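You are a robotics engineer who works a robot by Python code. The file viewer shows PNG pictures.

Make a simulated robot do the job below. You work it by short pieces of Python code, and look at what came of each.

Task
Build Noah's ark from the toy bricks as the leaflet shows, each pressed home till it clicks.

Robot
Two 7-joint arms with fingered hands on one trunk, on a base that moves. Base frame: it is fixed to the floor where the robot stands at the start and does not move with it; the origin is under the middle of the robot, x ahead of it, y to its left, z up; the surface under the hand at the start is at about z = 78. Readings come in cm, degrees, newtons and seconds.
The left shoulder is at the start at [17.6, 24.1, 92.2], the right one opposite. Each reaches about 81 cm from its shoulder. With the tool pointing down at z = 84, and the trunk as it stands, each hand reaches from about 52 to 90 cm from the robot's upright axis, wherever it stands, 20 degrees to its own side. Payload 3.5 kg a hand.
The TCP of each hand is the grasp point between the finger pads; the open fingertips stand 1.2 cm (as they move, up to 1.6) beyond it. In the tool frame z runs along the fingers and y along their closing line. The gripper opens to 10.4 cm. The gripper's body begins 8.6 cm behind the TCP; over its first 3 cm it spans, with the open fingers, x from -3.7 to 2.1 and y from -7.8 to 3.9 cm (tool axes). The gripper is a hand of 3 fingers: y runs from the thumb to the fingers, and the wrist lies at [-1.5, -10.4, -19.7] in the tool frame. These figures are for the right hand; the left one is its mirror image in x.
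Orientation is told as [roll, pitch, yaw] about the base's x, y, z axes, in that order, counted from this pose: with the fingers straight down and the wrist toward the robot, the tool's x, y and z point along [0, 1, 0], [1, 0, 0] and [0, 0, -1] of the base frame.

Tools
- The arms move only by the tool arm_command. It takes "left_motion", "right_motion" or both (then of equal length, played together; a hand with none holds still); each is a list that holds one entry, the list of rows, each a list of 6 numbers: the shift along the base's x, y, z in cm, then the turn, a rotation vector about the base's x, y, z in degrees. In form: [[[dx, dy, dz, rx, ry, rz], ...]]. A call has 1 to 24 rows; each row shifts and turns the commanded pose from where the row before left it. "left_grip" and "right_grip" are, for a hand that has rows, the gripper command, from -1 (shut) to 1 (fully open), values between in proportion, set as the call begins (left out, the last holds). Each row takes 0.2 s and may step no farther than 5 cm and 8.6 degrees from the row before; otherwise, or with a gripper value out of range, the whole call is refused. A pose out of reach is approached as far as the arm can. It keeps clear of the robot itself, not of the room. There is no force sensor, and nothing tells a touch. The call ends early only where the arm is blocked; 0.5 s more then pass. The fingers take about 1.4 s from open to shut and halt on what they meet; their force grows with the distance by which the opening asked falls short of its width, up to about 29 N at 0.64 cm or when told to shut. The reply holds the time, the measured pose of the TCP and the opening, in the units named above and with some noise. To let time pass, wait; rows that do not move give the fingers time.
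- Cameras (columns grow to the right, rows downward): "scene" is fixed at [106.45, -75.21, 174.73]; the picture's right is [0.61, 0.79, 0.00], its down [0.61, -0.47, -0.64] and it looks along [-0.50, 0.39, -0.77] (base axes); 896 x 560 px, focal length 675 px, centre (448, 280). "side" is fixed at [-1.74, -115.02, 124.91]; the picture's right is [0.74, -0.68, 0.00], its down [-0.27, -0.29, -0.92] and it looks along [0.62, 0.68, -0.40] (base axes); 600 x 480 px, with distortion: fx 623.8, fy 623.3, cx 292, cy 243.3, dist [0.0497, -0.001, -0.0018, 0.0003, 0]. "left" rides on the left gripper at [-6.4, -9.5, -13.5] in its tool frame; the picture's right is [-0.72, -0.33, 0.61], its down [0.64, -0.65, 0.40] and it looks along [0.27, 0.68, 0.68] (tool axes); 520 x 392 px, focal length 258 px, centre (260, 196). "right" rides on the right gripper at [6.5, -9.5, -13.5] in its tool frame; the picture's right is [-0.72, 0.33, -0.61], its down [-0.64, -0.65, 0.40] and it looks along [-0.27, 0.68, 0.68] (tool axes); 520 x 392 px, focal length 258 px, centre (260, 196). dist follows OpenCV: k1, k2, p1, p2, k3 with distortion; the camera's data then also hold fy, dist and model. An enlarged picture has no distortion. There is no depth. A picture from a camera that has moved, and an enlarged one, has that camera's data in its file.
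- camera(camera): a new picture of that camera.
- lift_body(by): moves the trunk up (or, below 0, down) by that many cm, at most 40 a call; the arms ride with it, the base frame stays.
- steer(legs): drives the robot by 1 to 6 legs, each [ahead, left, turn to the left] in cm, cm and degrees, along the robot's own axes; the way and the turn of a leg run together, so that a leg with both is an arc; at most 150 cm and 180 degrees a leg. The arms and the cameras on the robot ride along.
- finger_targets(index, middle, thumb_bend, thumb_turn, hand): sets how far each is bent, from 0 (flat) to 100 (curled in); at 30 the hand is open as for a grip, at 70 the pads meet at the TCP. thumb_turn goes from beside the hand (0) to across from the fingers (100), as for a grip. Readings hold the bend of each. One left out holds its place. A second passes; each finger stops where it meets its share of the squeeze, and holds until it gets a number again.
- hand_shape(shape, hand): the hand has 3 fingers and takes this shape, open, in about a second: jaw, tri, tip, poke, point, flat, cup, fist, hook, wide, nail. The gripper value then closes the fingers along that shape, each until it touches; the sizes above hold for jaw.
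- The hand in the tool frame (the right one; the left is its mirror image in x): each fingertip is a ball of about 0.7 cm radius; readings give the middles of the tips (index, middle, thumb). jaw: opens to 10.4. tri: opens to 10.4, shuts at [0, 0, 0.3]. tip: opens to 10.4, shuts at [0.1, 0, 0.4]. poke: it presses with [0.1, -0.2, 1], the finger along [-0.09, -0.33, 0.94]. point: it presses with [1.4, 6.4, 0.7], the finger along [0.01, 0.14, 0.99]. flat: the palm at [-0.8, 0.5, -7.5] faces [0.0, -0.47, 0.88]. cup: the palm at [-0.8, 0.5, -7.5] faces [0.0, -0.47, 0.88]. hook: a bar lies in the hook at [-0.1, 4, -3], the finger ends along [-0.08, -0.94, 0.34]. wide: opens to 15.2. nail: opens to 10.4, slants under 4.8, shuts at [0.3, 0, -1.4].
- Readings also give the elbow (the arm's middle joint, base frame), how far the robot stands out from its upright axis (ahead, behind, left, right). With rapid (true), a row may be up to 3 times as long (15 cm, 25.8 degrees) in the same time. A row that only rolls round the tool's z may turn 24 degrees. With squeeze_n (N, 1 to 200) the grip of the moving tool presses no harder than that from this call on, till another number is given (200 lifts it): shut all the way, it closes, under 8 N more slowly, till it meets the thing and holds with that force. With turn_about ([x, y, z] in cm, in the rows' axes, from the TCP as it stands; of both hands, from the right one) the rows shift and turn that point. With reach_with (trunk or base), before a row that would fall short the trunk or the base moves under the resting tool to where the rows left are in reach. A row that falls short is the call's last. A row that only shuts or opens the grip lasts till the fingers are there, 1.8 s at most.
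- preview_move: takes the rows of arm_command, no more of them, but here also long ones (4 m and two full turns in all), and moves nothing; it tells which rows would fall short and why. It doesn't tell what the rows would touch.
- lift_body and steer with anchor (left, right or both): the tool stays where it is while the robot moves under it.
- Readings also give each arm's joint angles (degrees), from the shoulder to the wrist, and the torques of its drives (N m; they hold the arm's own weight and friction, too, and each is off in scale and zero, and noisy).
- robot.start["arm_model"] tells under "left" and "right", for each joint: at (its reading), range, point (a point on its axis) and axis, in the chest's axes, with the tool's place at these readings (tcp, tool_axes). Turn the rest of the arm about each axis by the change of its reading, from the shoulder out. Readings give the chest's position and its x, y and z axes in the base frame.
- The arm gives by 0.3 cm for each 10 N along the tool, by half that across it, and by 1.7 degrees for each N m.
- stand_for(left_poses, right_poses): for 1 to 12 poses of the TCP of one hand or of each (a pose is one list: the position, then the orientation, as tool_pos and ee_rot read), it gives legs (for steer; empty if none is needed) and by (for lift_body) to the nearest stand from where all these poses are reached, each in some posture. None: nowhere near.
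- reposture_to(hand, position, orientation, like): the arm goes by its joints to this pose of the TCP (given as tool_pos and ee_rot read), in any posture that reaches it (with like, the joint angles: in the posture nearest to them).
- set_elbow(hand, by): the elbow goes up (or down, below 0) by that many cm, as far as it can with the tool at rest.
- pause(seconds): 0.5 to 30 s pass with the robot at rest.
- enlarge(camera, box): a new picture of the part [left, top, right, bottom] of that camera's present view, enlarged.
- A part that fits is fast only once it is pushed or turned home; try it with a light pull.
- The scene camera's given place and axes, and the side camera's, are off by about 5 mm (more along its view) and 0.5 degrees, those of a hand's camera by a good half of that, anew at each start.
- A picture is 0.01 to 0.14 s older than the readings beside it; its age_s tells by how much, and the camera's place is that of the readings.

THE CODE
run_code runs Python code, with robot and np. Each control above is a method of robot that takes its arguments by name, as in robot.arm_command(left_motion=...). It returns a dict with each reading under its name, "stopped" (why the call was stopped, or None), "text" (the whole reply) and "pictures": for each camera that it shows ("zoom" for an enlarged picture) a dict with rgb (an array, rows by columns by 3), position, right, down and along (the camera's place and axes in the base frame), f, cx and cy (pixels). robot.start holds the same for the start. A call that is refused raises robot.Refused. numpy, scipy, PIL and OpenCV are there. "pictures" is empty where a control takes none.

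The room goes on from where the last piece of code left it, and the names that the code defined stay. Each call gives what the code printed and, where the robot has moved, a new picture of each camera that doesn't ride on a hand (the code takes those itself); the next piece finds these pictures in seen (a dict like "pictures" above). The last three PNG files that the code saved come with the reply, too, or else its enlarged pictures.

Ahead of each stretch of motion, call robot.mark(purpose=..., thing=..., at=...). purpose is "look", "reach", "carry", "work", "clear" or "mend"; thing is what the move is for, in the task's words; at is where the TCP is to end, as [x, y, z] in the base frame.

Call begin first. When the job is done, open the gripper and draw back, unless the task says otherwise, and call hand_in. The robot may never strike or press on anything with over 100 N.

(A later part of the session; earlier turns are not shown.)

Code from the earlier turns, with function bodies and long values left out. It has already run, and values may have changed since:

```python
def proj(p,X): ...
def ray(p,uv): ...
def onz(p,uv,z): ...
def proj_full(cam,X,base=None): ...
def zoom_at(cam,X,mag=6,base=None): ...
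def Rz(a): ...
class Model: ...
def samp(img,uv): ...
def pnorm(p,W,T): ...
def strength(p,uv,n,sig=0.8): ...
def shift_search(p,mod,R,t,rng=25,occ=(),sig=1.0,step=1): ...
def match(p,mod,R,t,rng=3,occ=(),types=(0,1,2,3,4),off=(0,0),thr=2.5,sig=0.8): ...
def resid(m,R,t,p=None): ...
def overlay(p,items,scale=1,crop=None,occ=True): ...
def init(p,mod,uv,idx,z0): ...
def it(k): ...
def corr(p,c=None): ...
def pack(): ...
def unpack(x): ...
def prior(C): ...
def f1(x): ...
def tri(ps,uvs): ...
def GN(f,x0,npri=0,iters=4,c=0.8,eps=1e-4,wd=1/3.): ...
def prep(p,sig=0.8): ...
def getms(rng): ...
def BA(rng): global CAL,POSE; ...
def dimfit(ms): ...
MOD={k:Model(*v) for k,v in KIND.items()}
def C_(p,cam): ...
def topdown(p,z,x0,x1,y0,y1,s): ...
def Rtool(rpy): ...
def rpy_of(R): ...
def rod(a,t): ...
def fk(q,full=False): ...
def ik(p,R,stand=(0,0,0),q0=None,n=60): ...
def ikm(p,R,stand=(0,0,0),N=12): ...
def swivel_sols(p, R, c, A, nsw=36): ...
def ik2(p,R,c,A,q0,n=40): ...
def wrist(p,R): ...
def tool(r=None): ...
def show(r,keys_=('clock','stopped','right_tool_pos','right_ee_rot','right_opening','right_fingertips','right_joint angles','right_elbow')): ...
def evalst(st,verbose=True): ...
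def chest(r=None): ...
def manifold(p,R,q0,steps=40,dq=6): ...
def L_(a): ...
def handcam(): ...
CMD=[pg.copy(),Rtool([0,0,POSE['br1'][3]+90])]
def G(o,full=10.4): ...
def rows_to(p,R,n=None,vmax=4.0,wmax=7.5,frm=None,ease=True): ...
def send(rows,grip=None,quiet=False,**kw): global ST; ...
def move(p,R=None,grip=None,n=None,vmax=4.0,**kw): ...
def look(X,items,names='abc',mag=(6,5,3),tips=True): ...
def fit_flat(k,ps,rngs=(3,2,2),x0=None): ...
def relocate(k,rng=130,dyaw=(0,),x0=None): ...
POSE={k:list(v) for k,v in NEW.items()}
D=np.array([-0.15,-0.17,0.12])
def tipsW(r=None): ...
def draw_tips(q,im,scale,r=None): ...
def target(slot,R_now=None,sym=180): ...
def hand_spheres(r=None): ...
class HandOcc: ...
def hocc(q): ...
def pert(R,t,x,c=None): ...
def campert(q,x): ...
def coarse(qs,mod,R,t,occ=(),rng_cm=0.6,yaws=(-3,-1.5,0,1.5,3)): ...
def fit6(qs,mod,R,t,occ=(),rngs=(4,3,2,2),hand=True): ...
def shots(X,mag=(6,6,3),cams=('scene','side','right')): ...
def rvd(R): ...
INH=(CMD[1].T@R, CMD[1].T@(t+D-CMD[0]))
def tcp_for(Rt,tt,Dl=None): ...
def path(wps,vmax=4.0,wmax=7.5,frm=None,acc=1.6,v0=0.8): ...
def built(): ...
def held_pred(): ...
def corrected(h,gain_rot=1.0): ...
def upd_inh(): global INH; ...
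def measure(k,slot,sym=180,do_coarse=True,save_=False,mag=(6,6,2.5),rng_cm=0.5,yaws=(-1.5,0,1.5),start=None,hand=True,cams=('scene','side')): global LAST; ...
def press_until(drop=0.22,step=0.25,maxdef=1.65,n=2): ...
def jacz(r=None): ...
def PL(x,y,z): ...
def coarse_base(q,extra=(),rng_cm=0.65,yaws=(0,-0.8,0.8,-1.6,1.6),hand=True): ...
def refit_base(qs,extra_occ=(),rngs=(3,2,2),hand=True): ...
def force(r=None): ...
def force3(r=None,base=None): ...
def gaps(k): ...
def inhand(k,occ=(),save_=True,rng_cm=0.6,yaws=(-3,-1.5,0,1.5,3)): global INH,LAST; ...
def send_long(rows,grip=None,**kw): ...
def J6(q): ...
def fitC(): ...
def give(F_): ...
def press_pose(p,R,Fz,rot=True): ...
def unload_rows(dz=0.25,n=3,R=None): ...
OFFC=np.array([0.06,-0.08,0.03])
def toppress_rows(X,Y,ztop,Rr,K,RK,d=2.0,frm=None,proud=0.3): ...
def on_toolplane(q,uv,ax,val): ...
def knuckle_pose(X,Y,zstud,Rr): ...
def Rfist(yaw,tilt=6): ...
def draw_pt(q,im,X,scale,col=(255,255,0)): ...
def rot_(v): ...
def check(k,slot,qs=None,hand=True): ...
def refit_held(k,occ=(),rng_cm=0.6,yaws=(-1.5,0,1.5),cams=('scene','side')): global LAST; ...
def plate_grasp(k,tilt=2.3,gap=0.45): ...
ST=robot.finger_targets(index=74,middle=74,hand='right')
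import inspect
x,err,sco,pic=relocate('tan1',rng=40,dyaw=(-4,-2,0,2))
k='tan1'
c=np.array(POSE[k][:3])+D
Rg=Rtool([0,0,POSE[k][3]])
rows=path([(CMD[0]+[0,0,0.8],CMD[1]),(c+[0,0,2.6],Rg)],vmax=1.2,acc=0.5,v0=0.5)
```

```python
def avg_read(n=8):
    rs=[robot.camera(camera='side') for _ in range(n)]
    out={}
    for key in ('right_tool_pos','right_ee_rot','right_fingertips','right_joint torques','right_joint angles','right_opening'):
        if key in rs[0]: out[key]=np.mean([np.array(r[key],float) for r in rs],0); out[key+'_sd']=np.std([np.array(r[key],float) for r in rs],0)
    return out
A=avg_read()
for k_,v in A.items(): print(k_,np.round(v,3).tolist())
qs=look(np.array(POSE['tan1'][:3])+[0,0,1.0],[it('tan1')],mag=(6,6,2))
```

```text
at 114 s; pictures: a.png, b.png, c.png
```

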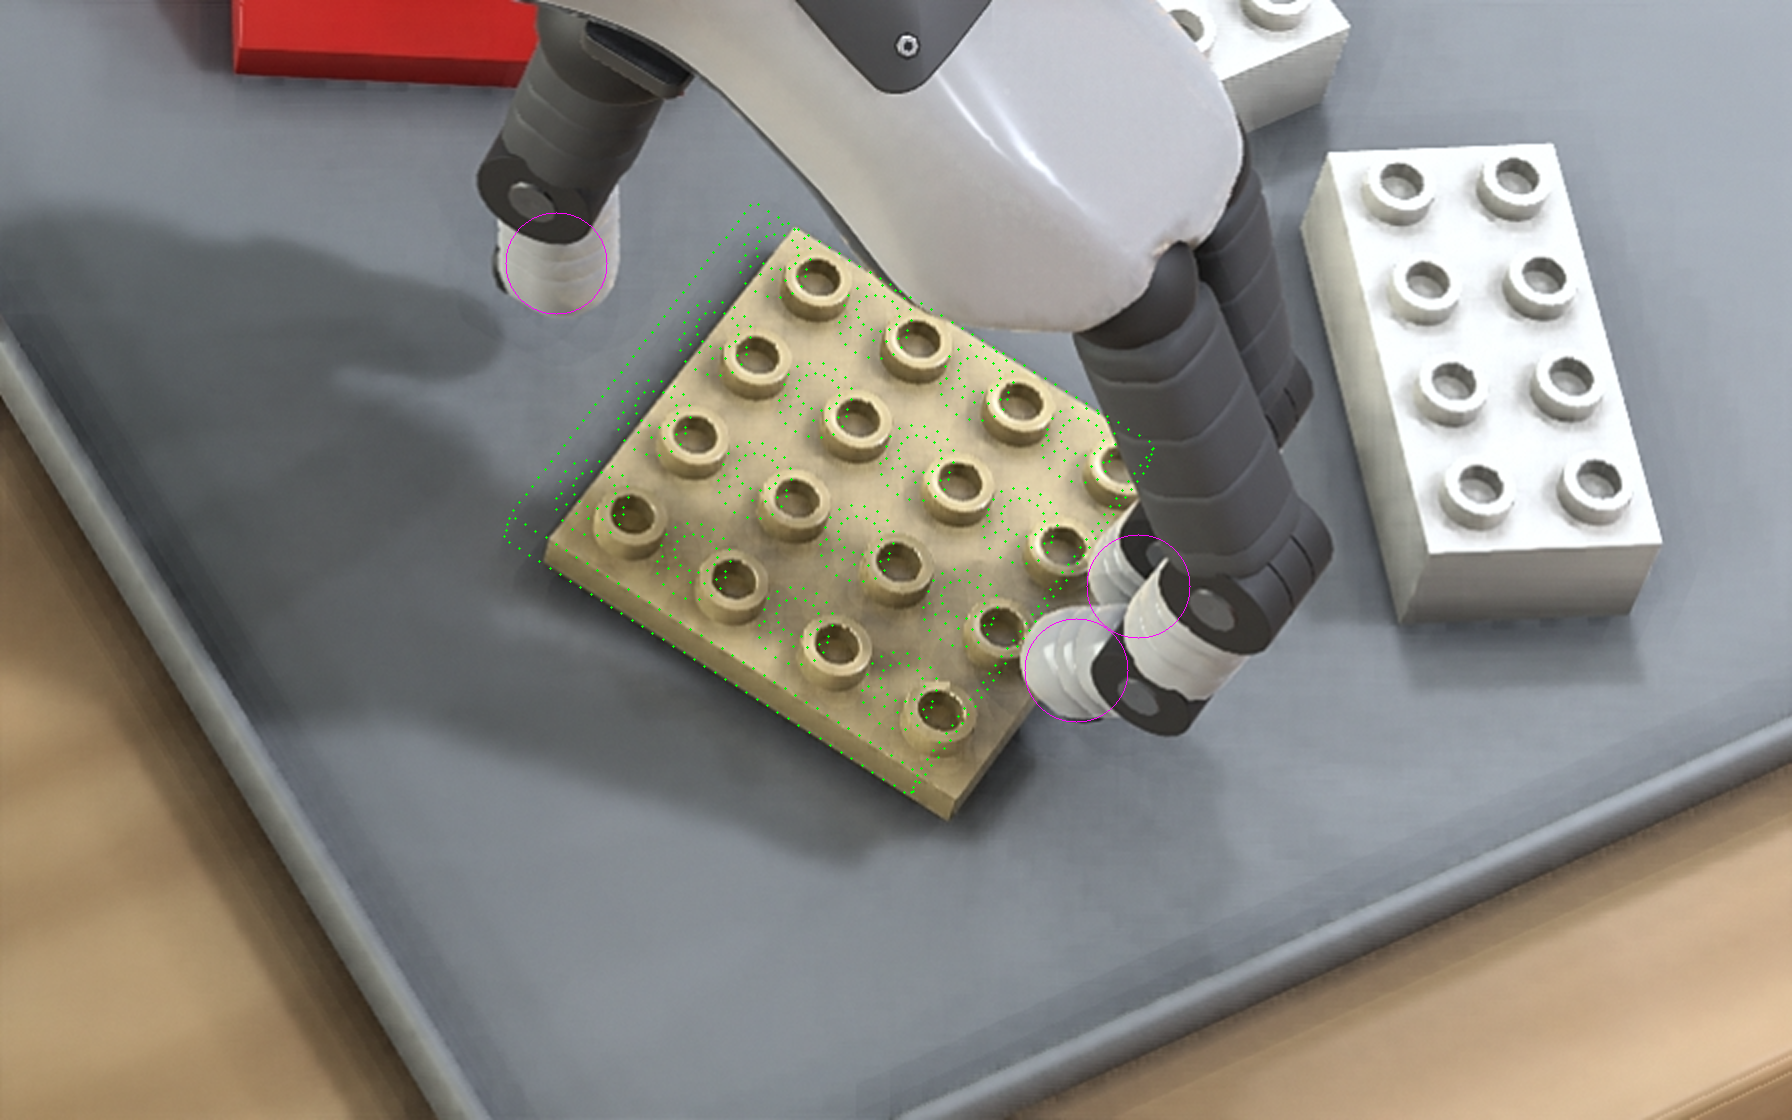

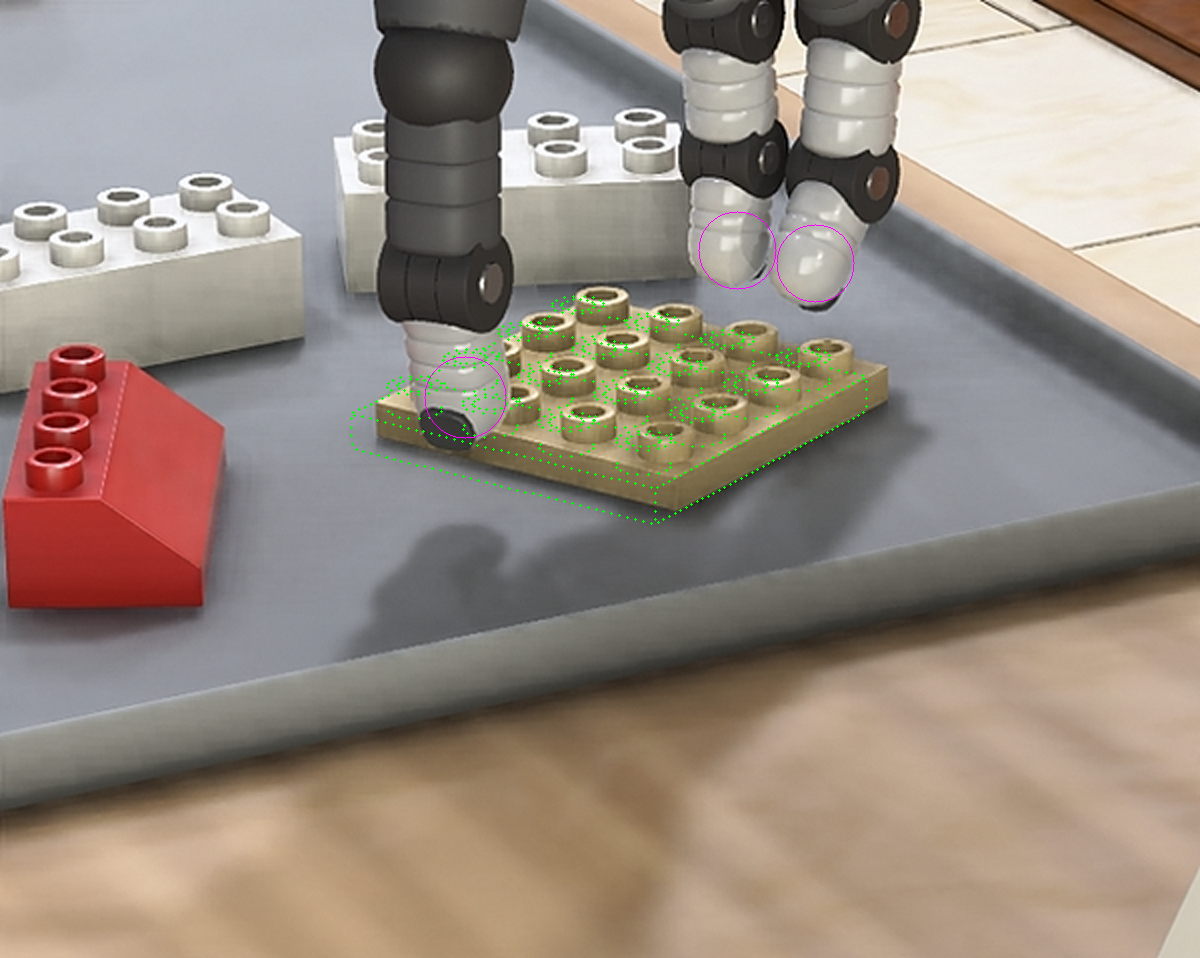

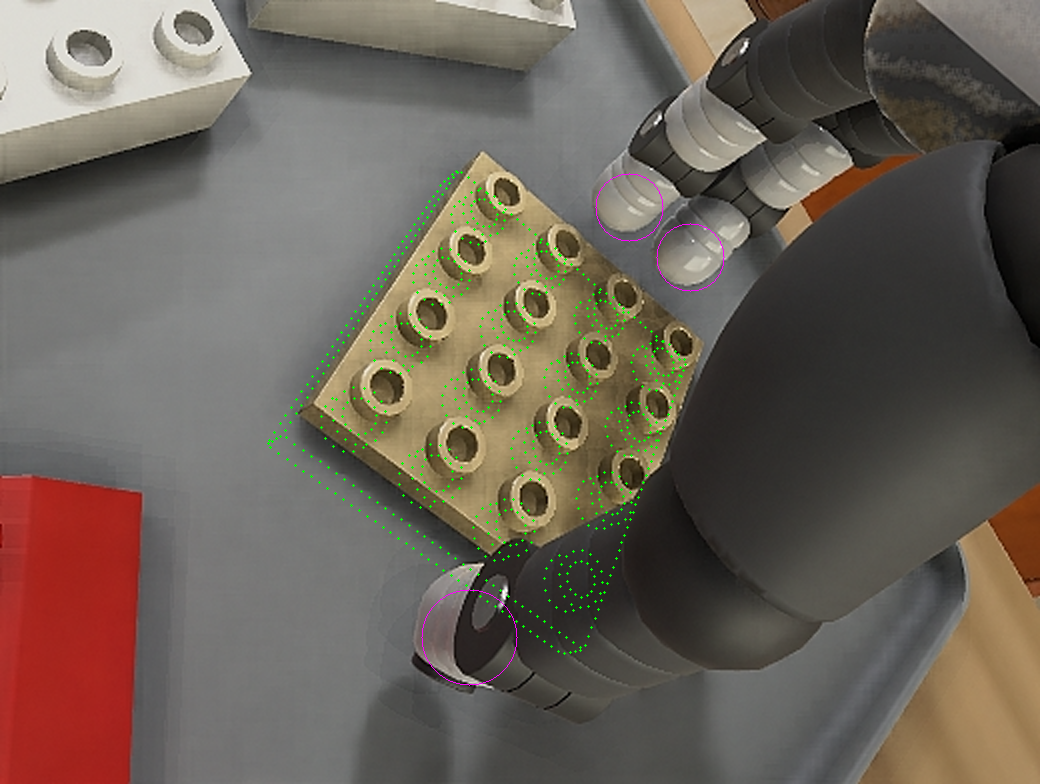

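```python
x,err,sco,pic=relocate('tan1',rng=45,dyaw=(-2,0,2)); print(x,err,sco); POSE['tan1']=x
print('OFFC',OFFC)
CMD[0]=tool()[0]-OFFC; 
t0=np.array(ST['right_joint torques'])
k='tan1'; c=np.array(POSE[k][:3])+D
Rg=Rfist(POSE[k][3],-1.2)
print((Rg@np.array([0,-1,0])),rpy_of(Rg))
print(give([0,0,5]))
```

```text
[ 76.28600009 -22.50308133  78.17218859  13.70802266] 0.2522692418649841 4.602085864457209
OFFC [ 0.06 -0.08  0.03]
[-0.97130288 -0.23692221  0.02094242] [-7.95138670e-16  1.20000000e+00  1.37080227e+01]
(array([0.06705682, 0.00816304, 0.16261247]), array([ 0.11197066, -0.20558115, -0.03539797]))
at 114 s; pictures: 408_zoom.png
```

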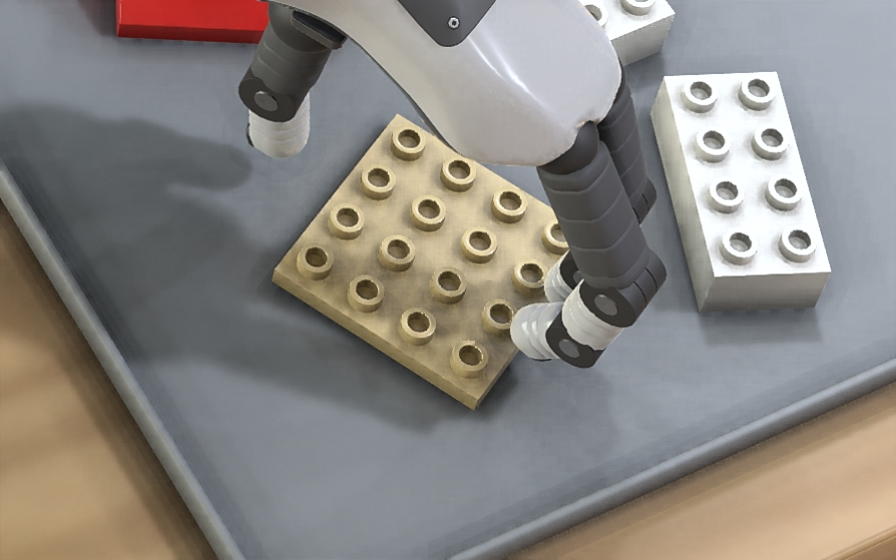

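```python
Rg=Rtool([0,-1.2,POSE[k][3]]); assert (Rg@np.array([0,-1,0]))[2]<0
pg=c+Rz(POSE[k][3])@np.array([0.05,0.1,0]); pg[2]=79.25
robot.mark(purpose='reach',thing='tan 4x4 plate',at=L_(pg))
rows=path([(pg-OFFC+[0,0,1.1],Rg),(pg-OFFC,Rg)],vmax=0.7,acc=0.3,v0=0.3); print(len(rows))
send(rows); gaps(k); print(force3())
qs=look(np.array(POSE['tan1'][:3])+[0,0,1.0],[it('tan1')],mag=(6,6,2))
```

```text
5
clock=115.1 stopped=None tool_pos=[76.14, -22.33, 79.55] ee_rot=[-0.1, -0.8, 13.6] opening=7.25 fingertips=[[0.6, 4.33, 0.42], [-1.06, 4.32, 0.34], [0.06, -4.44, 0.3]] joint angles=[42.7, 33.9, -35.0, 87.9, 35.5, -62.7, 15.5] elbow=[40.73, -37.62, 96.7]
  meas-cmd [0.04 0.15 0.33] [-0.19  0.37 -0.11]
tips in brick frame [[4.42, 0.92, 0.9], [4.41, -0.74, 0.98], [-4.35, 0.4, 0.9]]
(array([-1.3, -0.8,  4.7]), array([ 1.21, -0.4 , -0.71, -0.4 ,  0.03, -0.18,  0.01]))
at 115 s; pictures: scene, side, a.png, b.png, c.png
```

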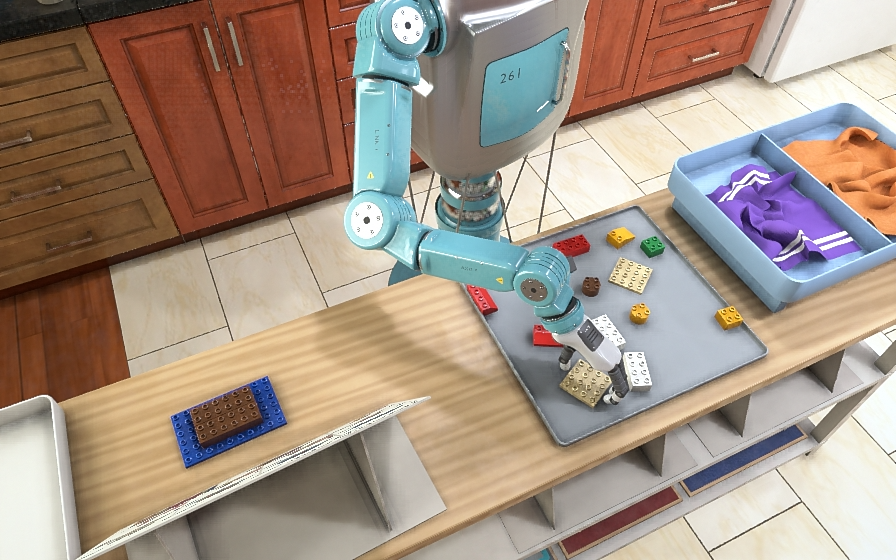

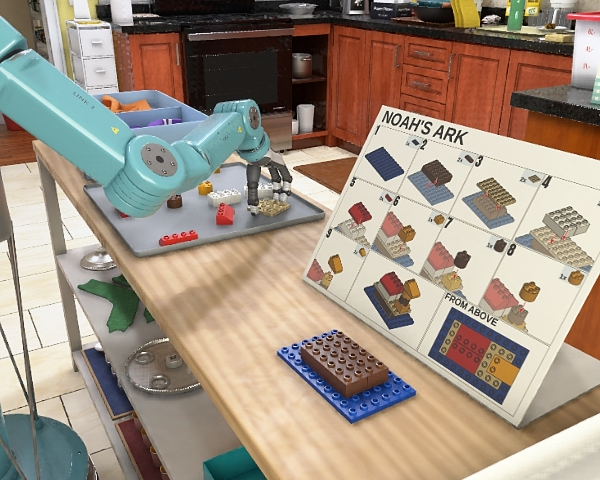

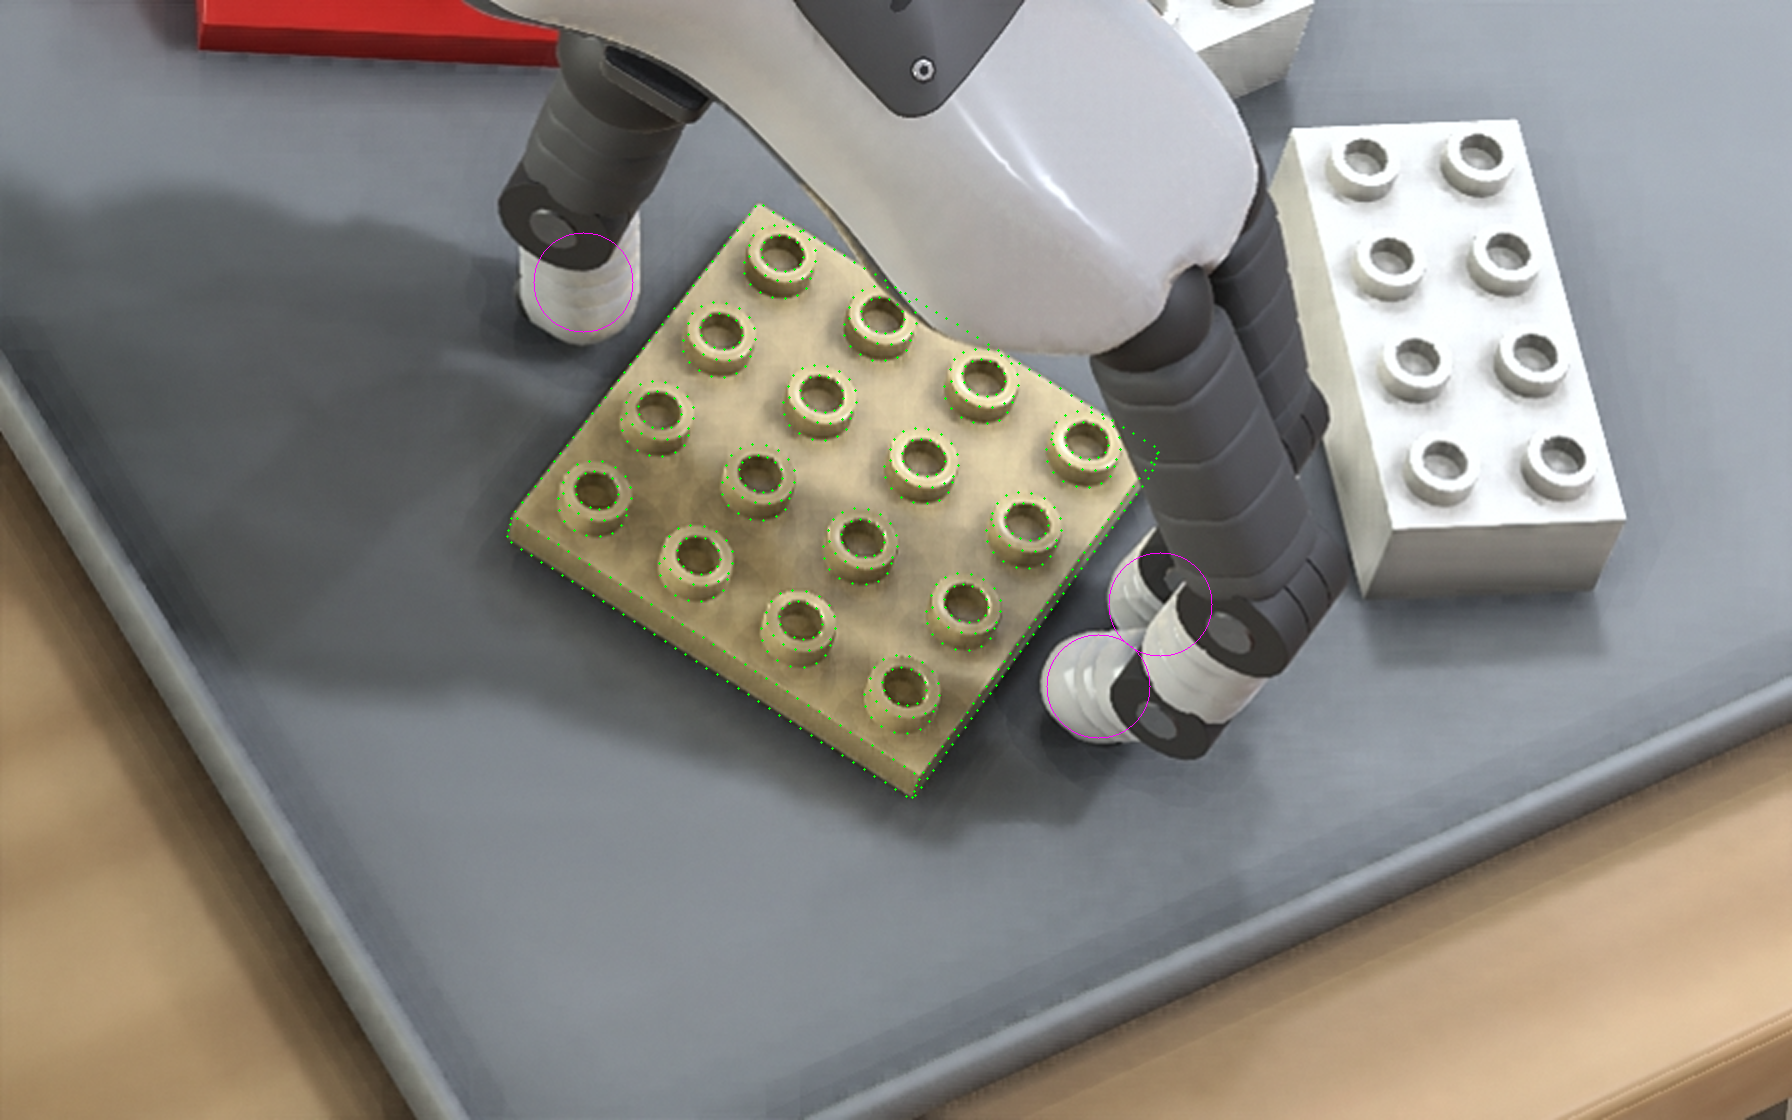

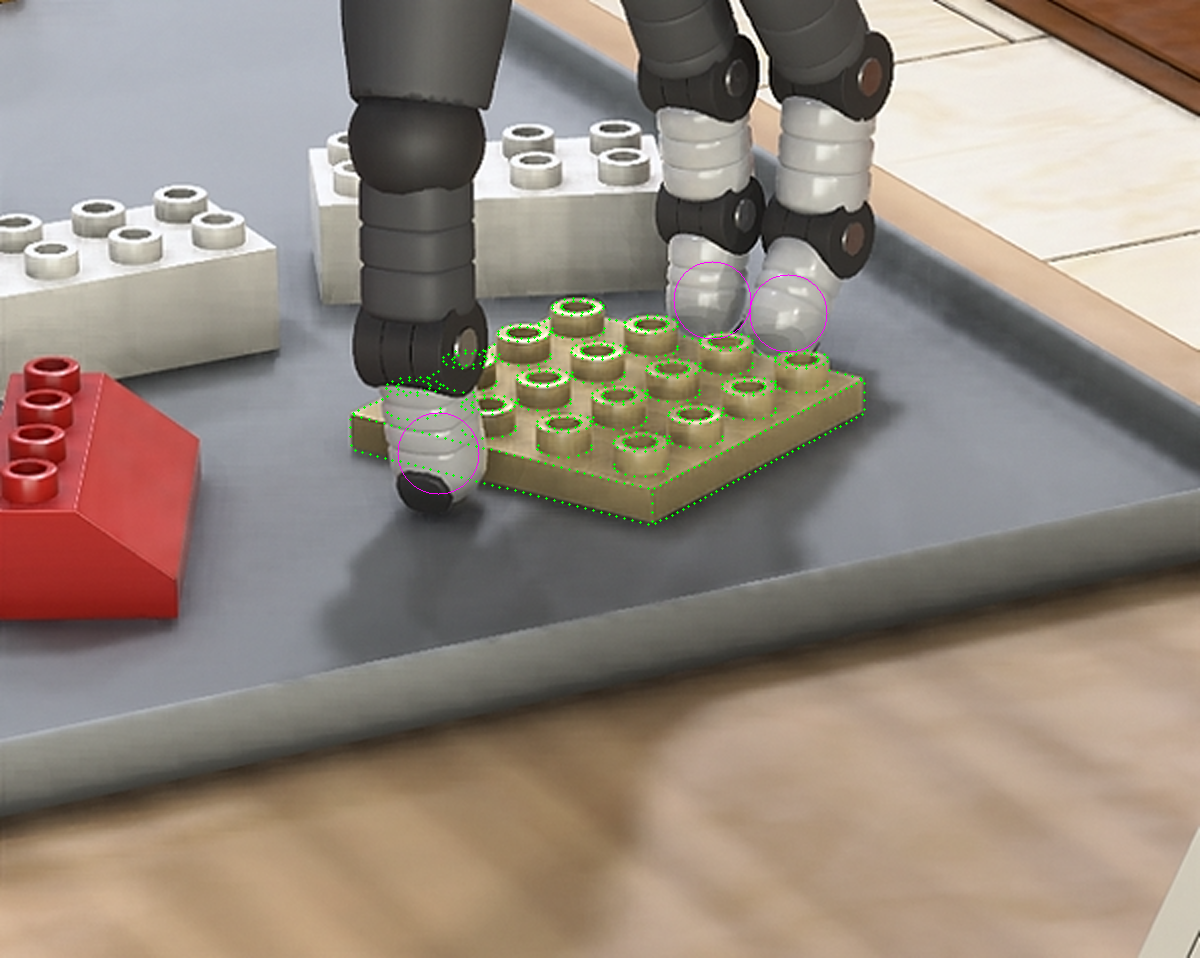

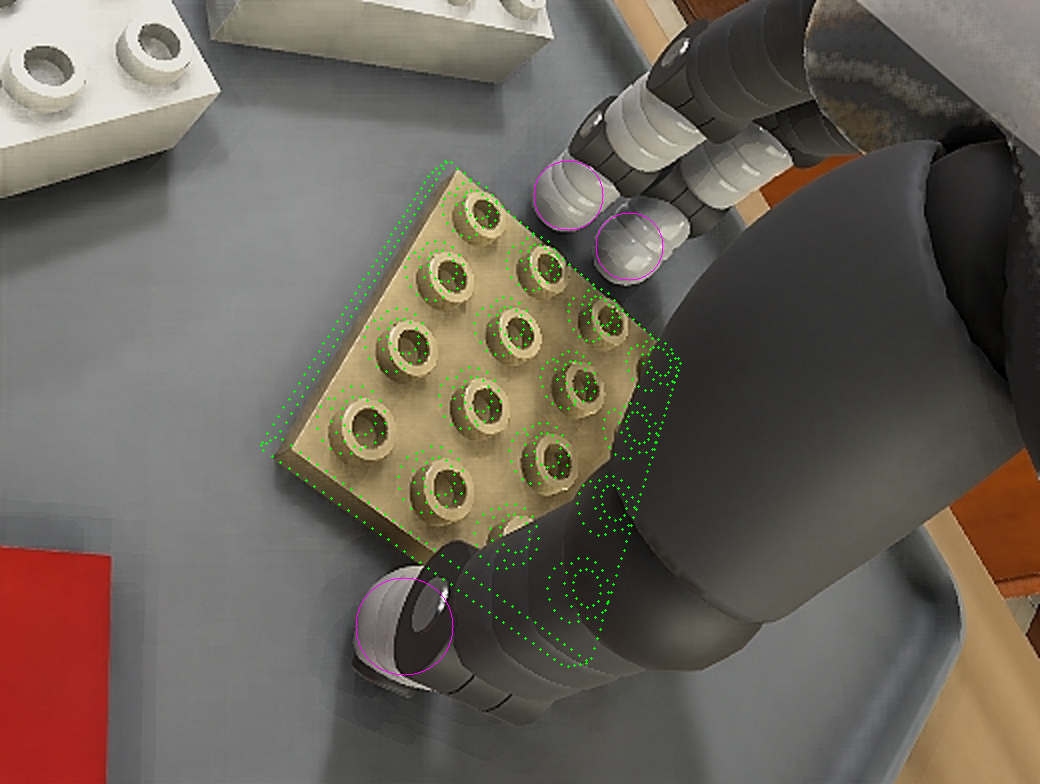

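```python
Rg=Rtool([0,-0.5,POSE[k][3]])
robot.mark(purpose='reach',thing='tan 4x4 plate',at=L_(pg))
send(rows_to(CMD[0]+[0.0,-0.12,-0.08],Rg,n=1)); gaps(k); print(force3())
send([[0]*6],-1,squeeze_n=5); gaps(k); print(force3())
qs=look(np.array(POSE['tan1'][:3])+[0,0,1.0],[it('tan1')],mag=(6,6,2))
```

```text
clock=115.8 stopped=None tool_pos=[76.18, -22.42, 79.59] ee_rot=[0.0, -0.9, 13.8] opening=7.25 fingertips=[[0.6, 4.33, 0.42], [-1.06, 4.32, 0.34], [-0.02, -4.52, 0.22]] joint angles=[42.8, 33.9, -35.0, 87.6, 35.6, -62.5, 15.3] elbow=[40.73, -37.62, 96.7]
  meas-cmd [0.08 0.18 0.45] [ 0.1  -0.39  0.09]
tips in brick frame [[4.44, 0.84, 0.95], [4.43, -0.82, 1.03], [-4.41, 0.21, 1.01]]
(array([-0.9, -0.2,  4.9]), array([ 0.43, -0.3 , -0.47,  0.  , -0.11, -0.1 ,  0.  ]))
clock=116.6 stopped=None tool_pos=[76.15, -22.43, 79.59] ee_rot=[-0.1, -0.9, 13.7] opening=6.07 fingertips=[[0.62, 3.57, 0.48], [-1.1, 3.57, 0.4], [-0.06, -4.13, 0.31]] joint angles=[42.8, 33.9, -35.0, 87.7, 35.6, -62.6, 15.3] elbow=[40.73, -37.62, 96.7]
  meas-cmd [0.05 0.17 0.45] [-0.   -0.41 -0.01]
tips in brick frame [[3.65, 0.85, 0.87], [3.65, -0.87, 0.96], [-4.05, 0.17, 0.92]]
(array([-1.9, -0.4,  5.4]), array([ 0.56,  0.11, -0.79, -0.05, -0.02, -0.04,  0.06]))
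at 117 s; pictures: scene, side, a.png, b.png, c.png
```

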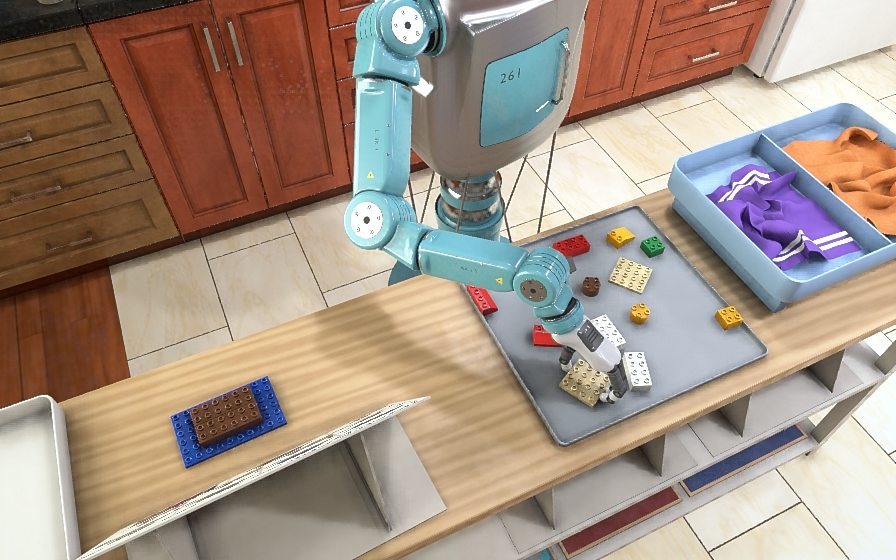

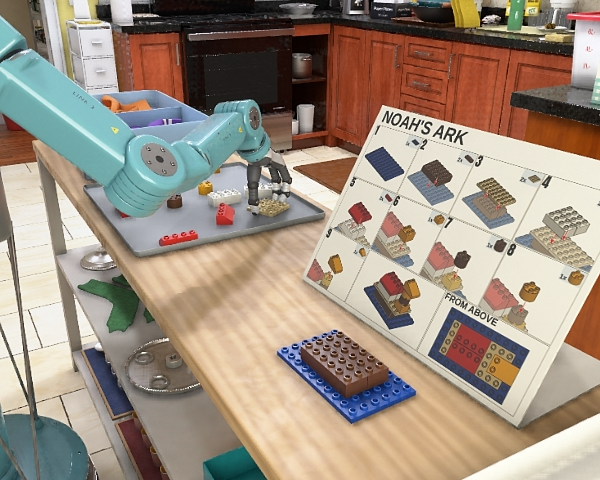

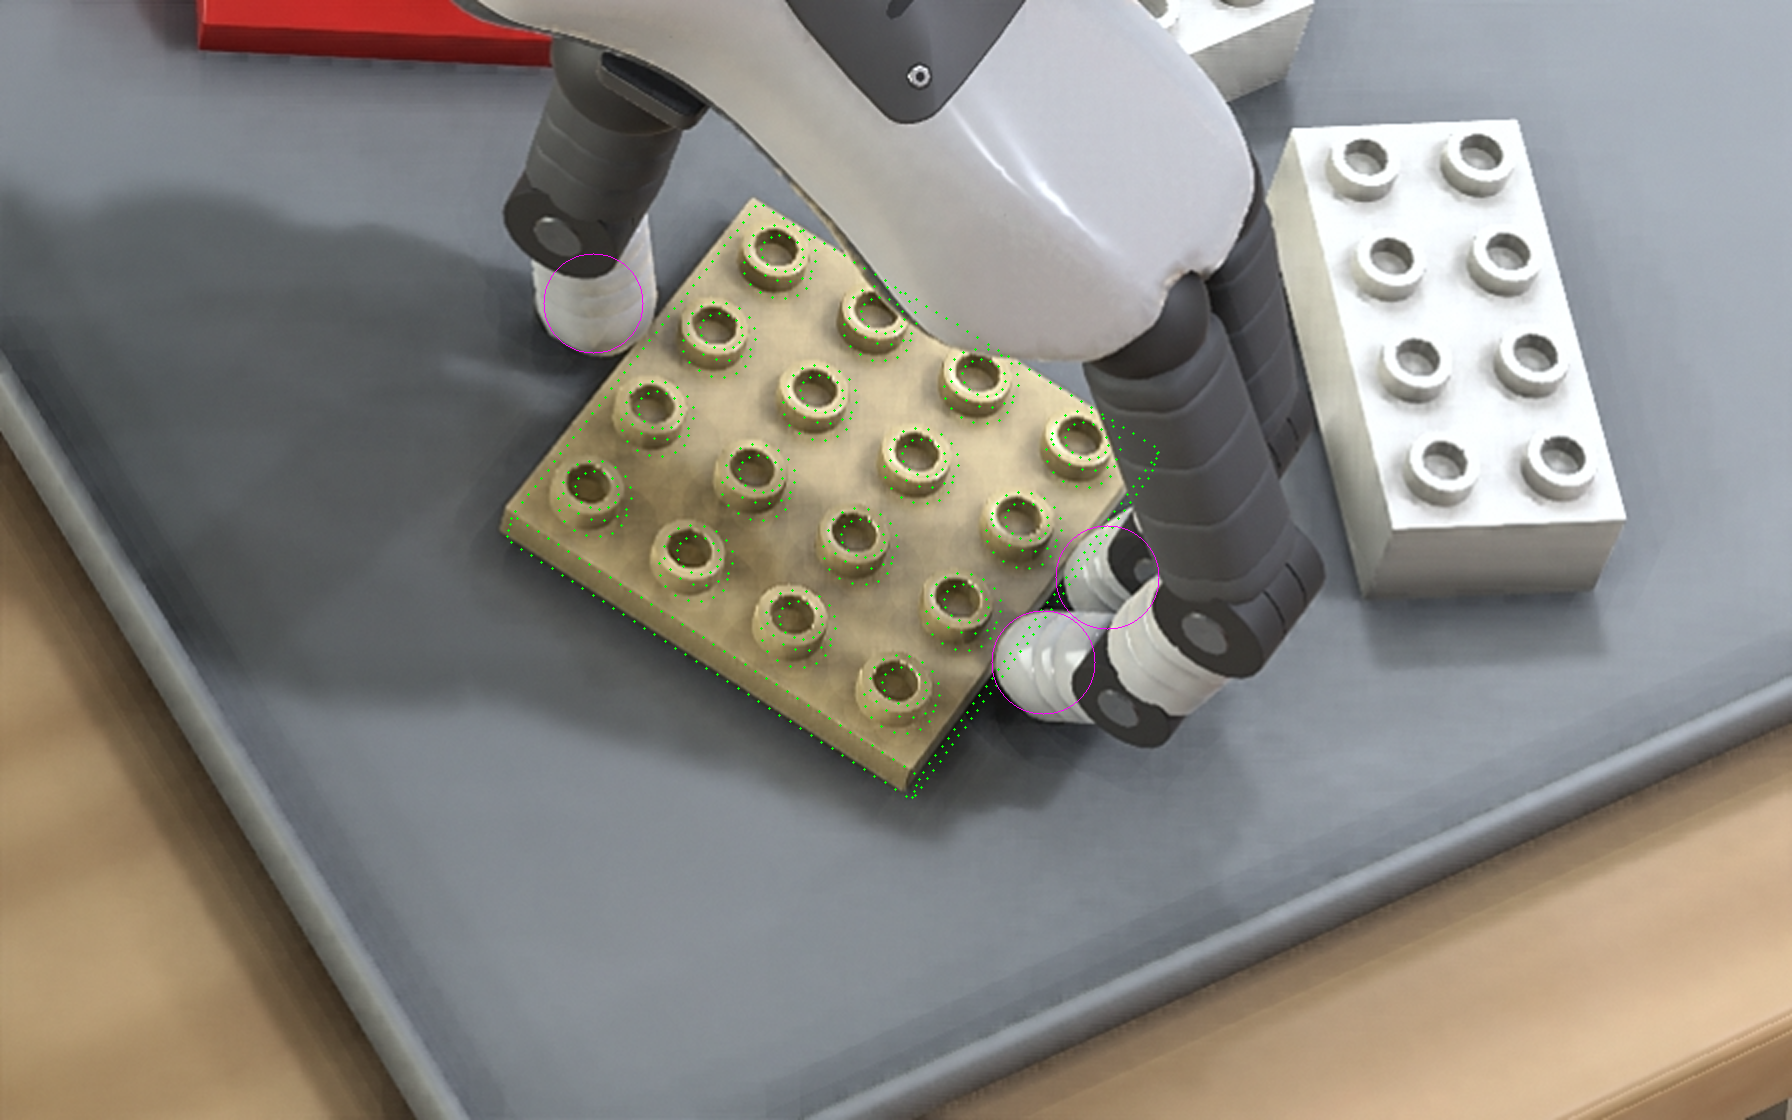

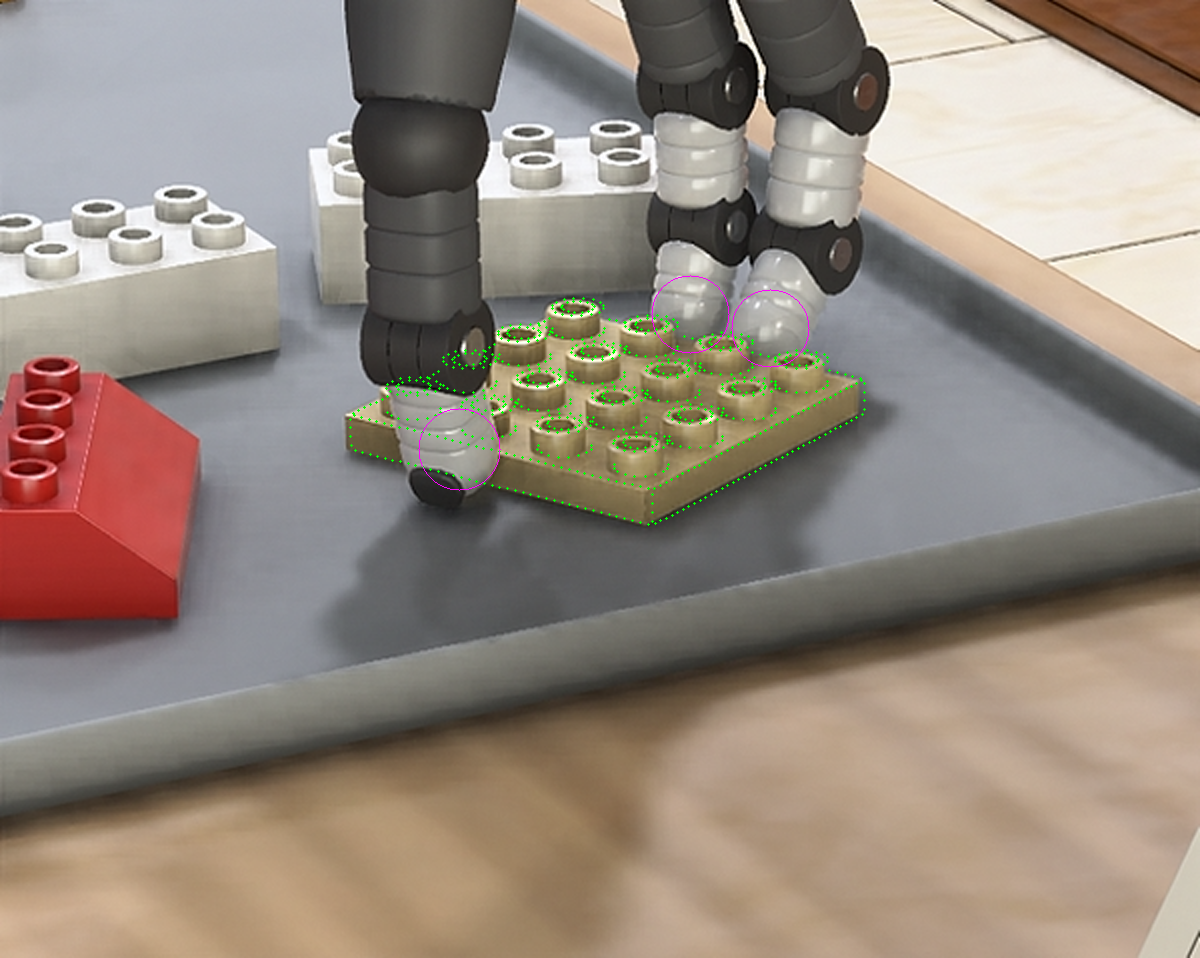

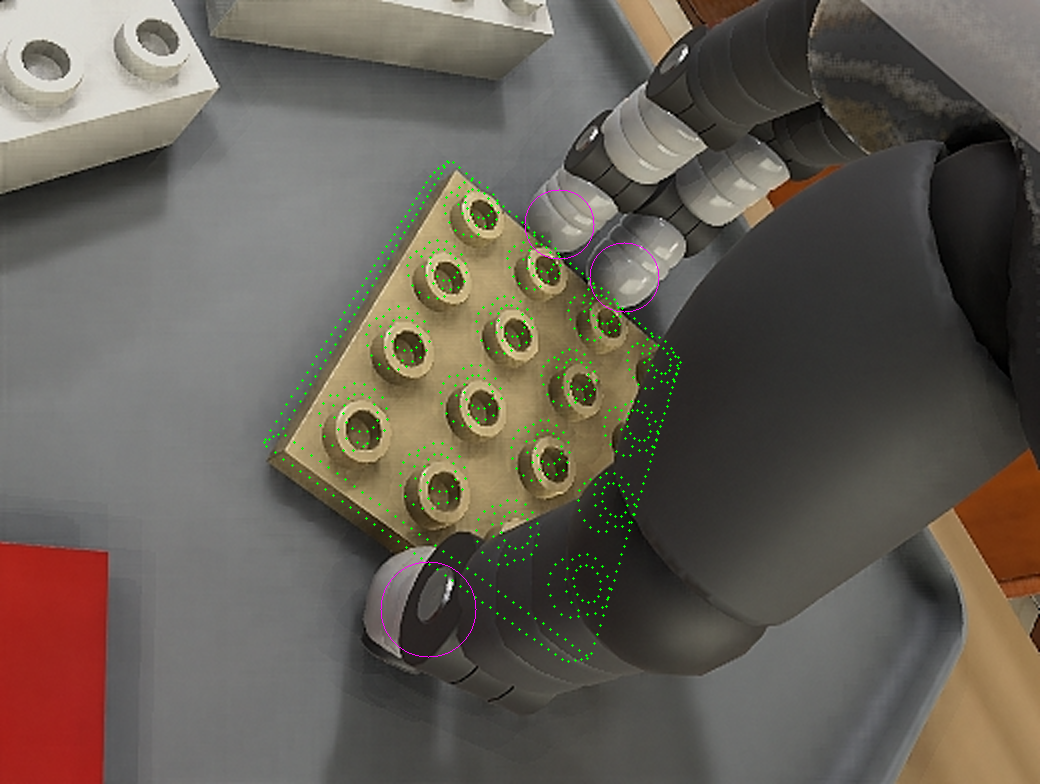

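```python
LAST=dict(R=it(k)[1],t=it(k)[2]+Rz(POSE[k][3])@np.array([-0.13,0,0])); upd_inh(); print(INH[1])
robot.mark(purpose='carry',thing='tan 4x4 plate',at=L_(PL(-3.2,0,4.5)))
send([[0.03,0.12,0.45,0,0,0],[0,0,0.6,0,0,0],[0,0,0.8,0,0,0],[0,0,0.8,0,0,0]])
R_,t_=held_pred()
qs=look(t_+[0,0,0.5],[(MOD[k],R_,t_)],mag=(6,6,2))
```

```text
[-0.23060828 -0.22153285  1.29489588]
clock=117.9 stopped=None tool_pos=[76.21, -22.23, 81.95] ee_rot=[0.0, -0.7, 13.6] opening=3.91 fingertips=[[0.57, 2.35, 0.35], [-1.14, 2.57, 0.52], [0.07, -2.72, 0.27]] joint angles=[44.3, 34.7, -34.3, 90.6, 36.6, -66.5, 16.2] elbow=[40.84, -37.79, 97.39]
  meas-cmd [0.08 0.25 0.16] [ 0.05 -0.19 -0.11]
at 119 s; pictures: scene, side, a.png, b.png, c.png
```

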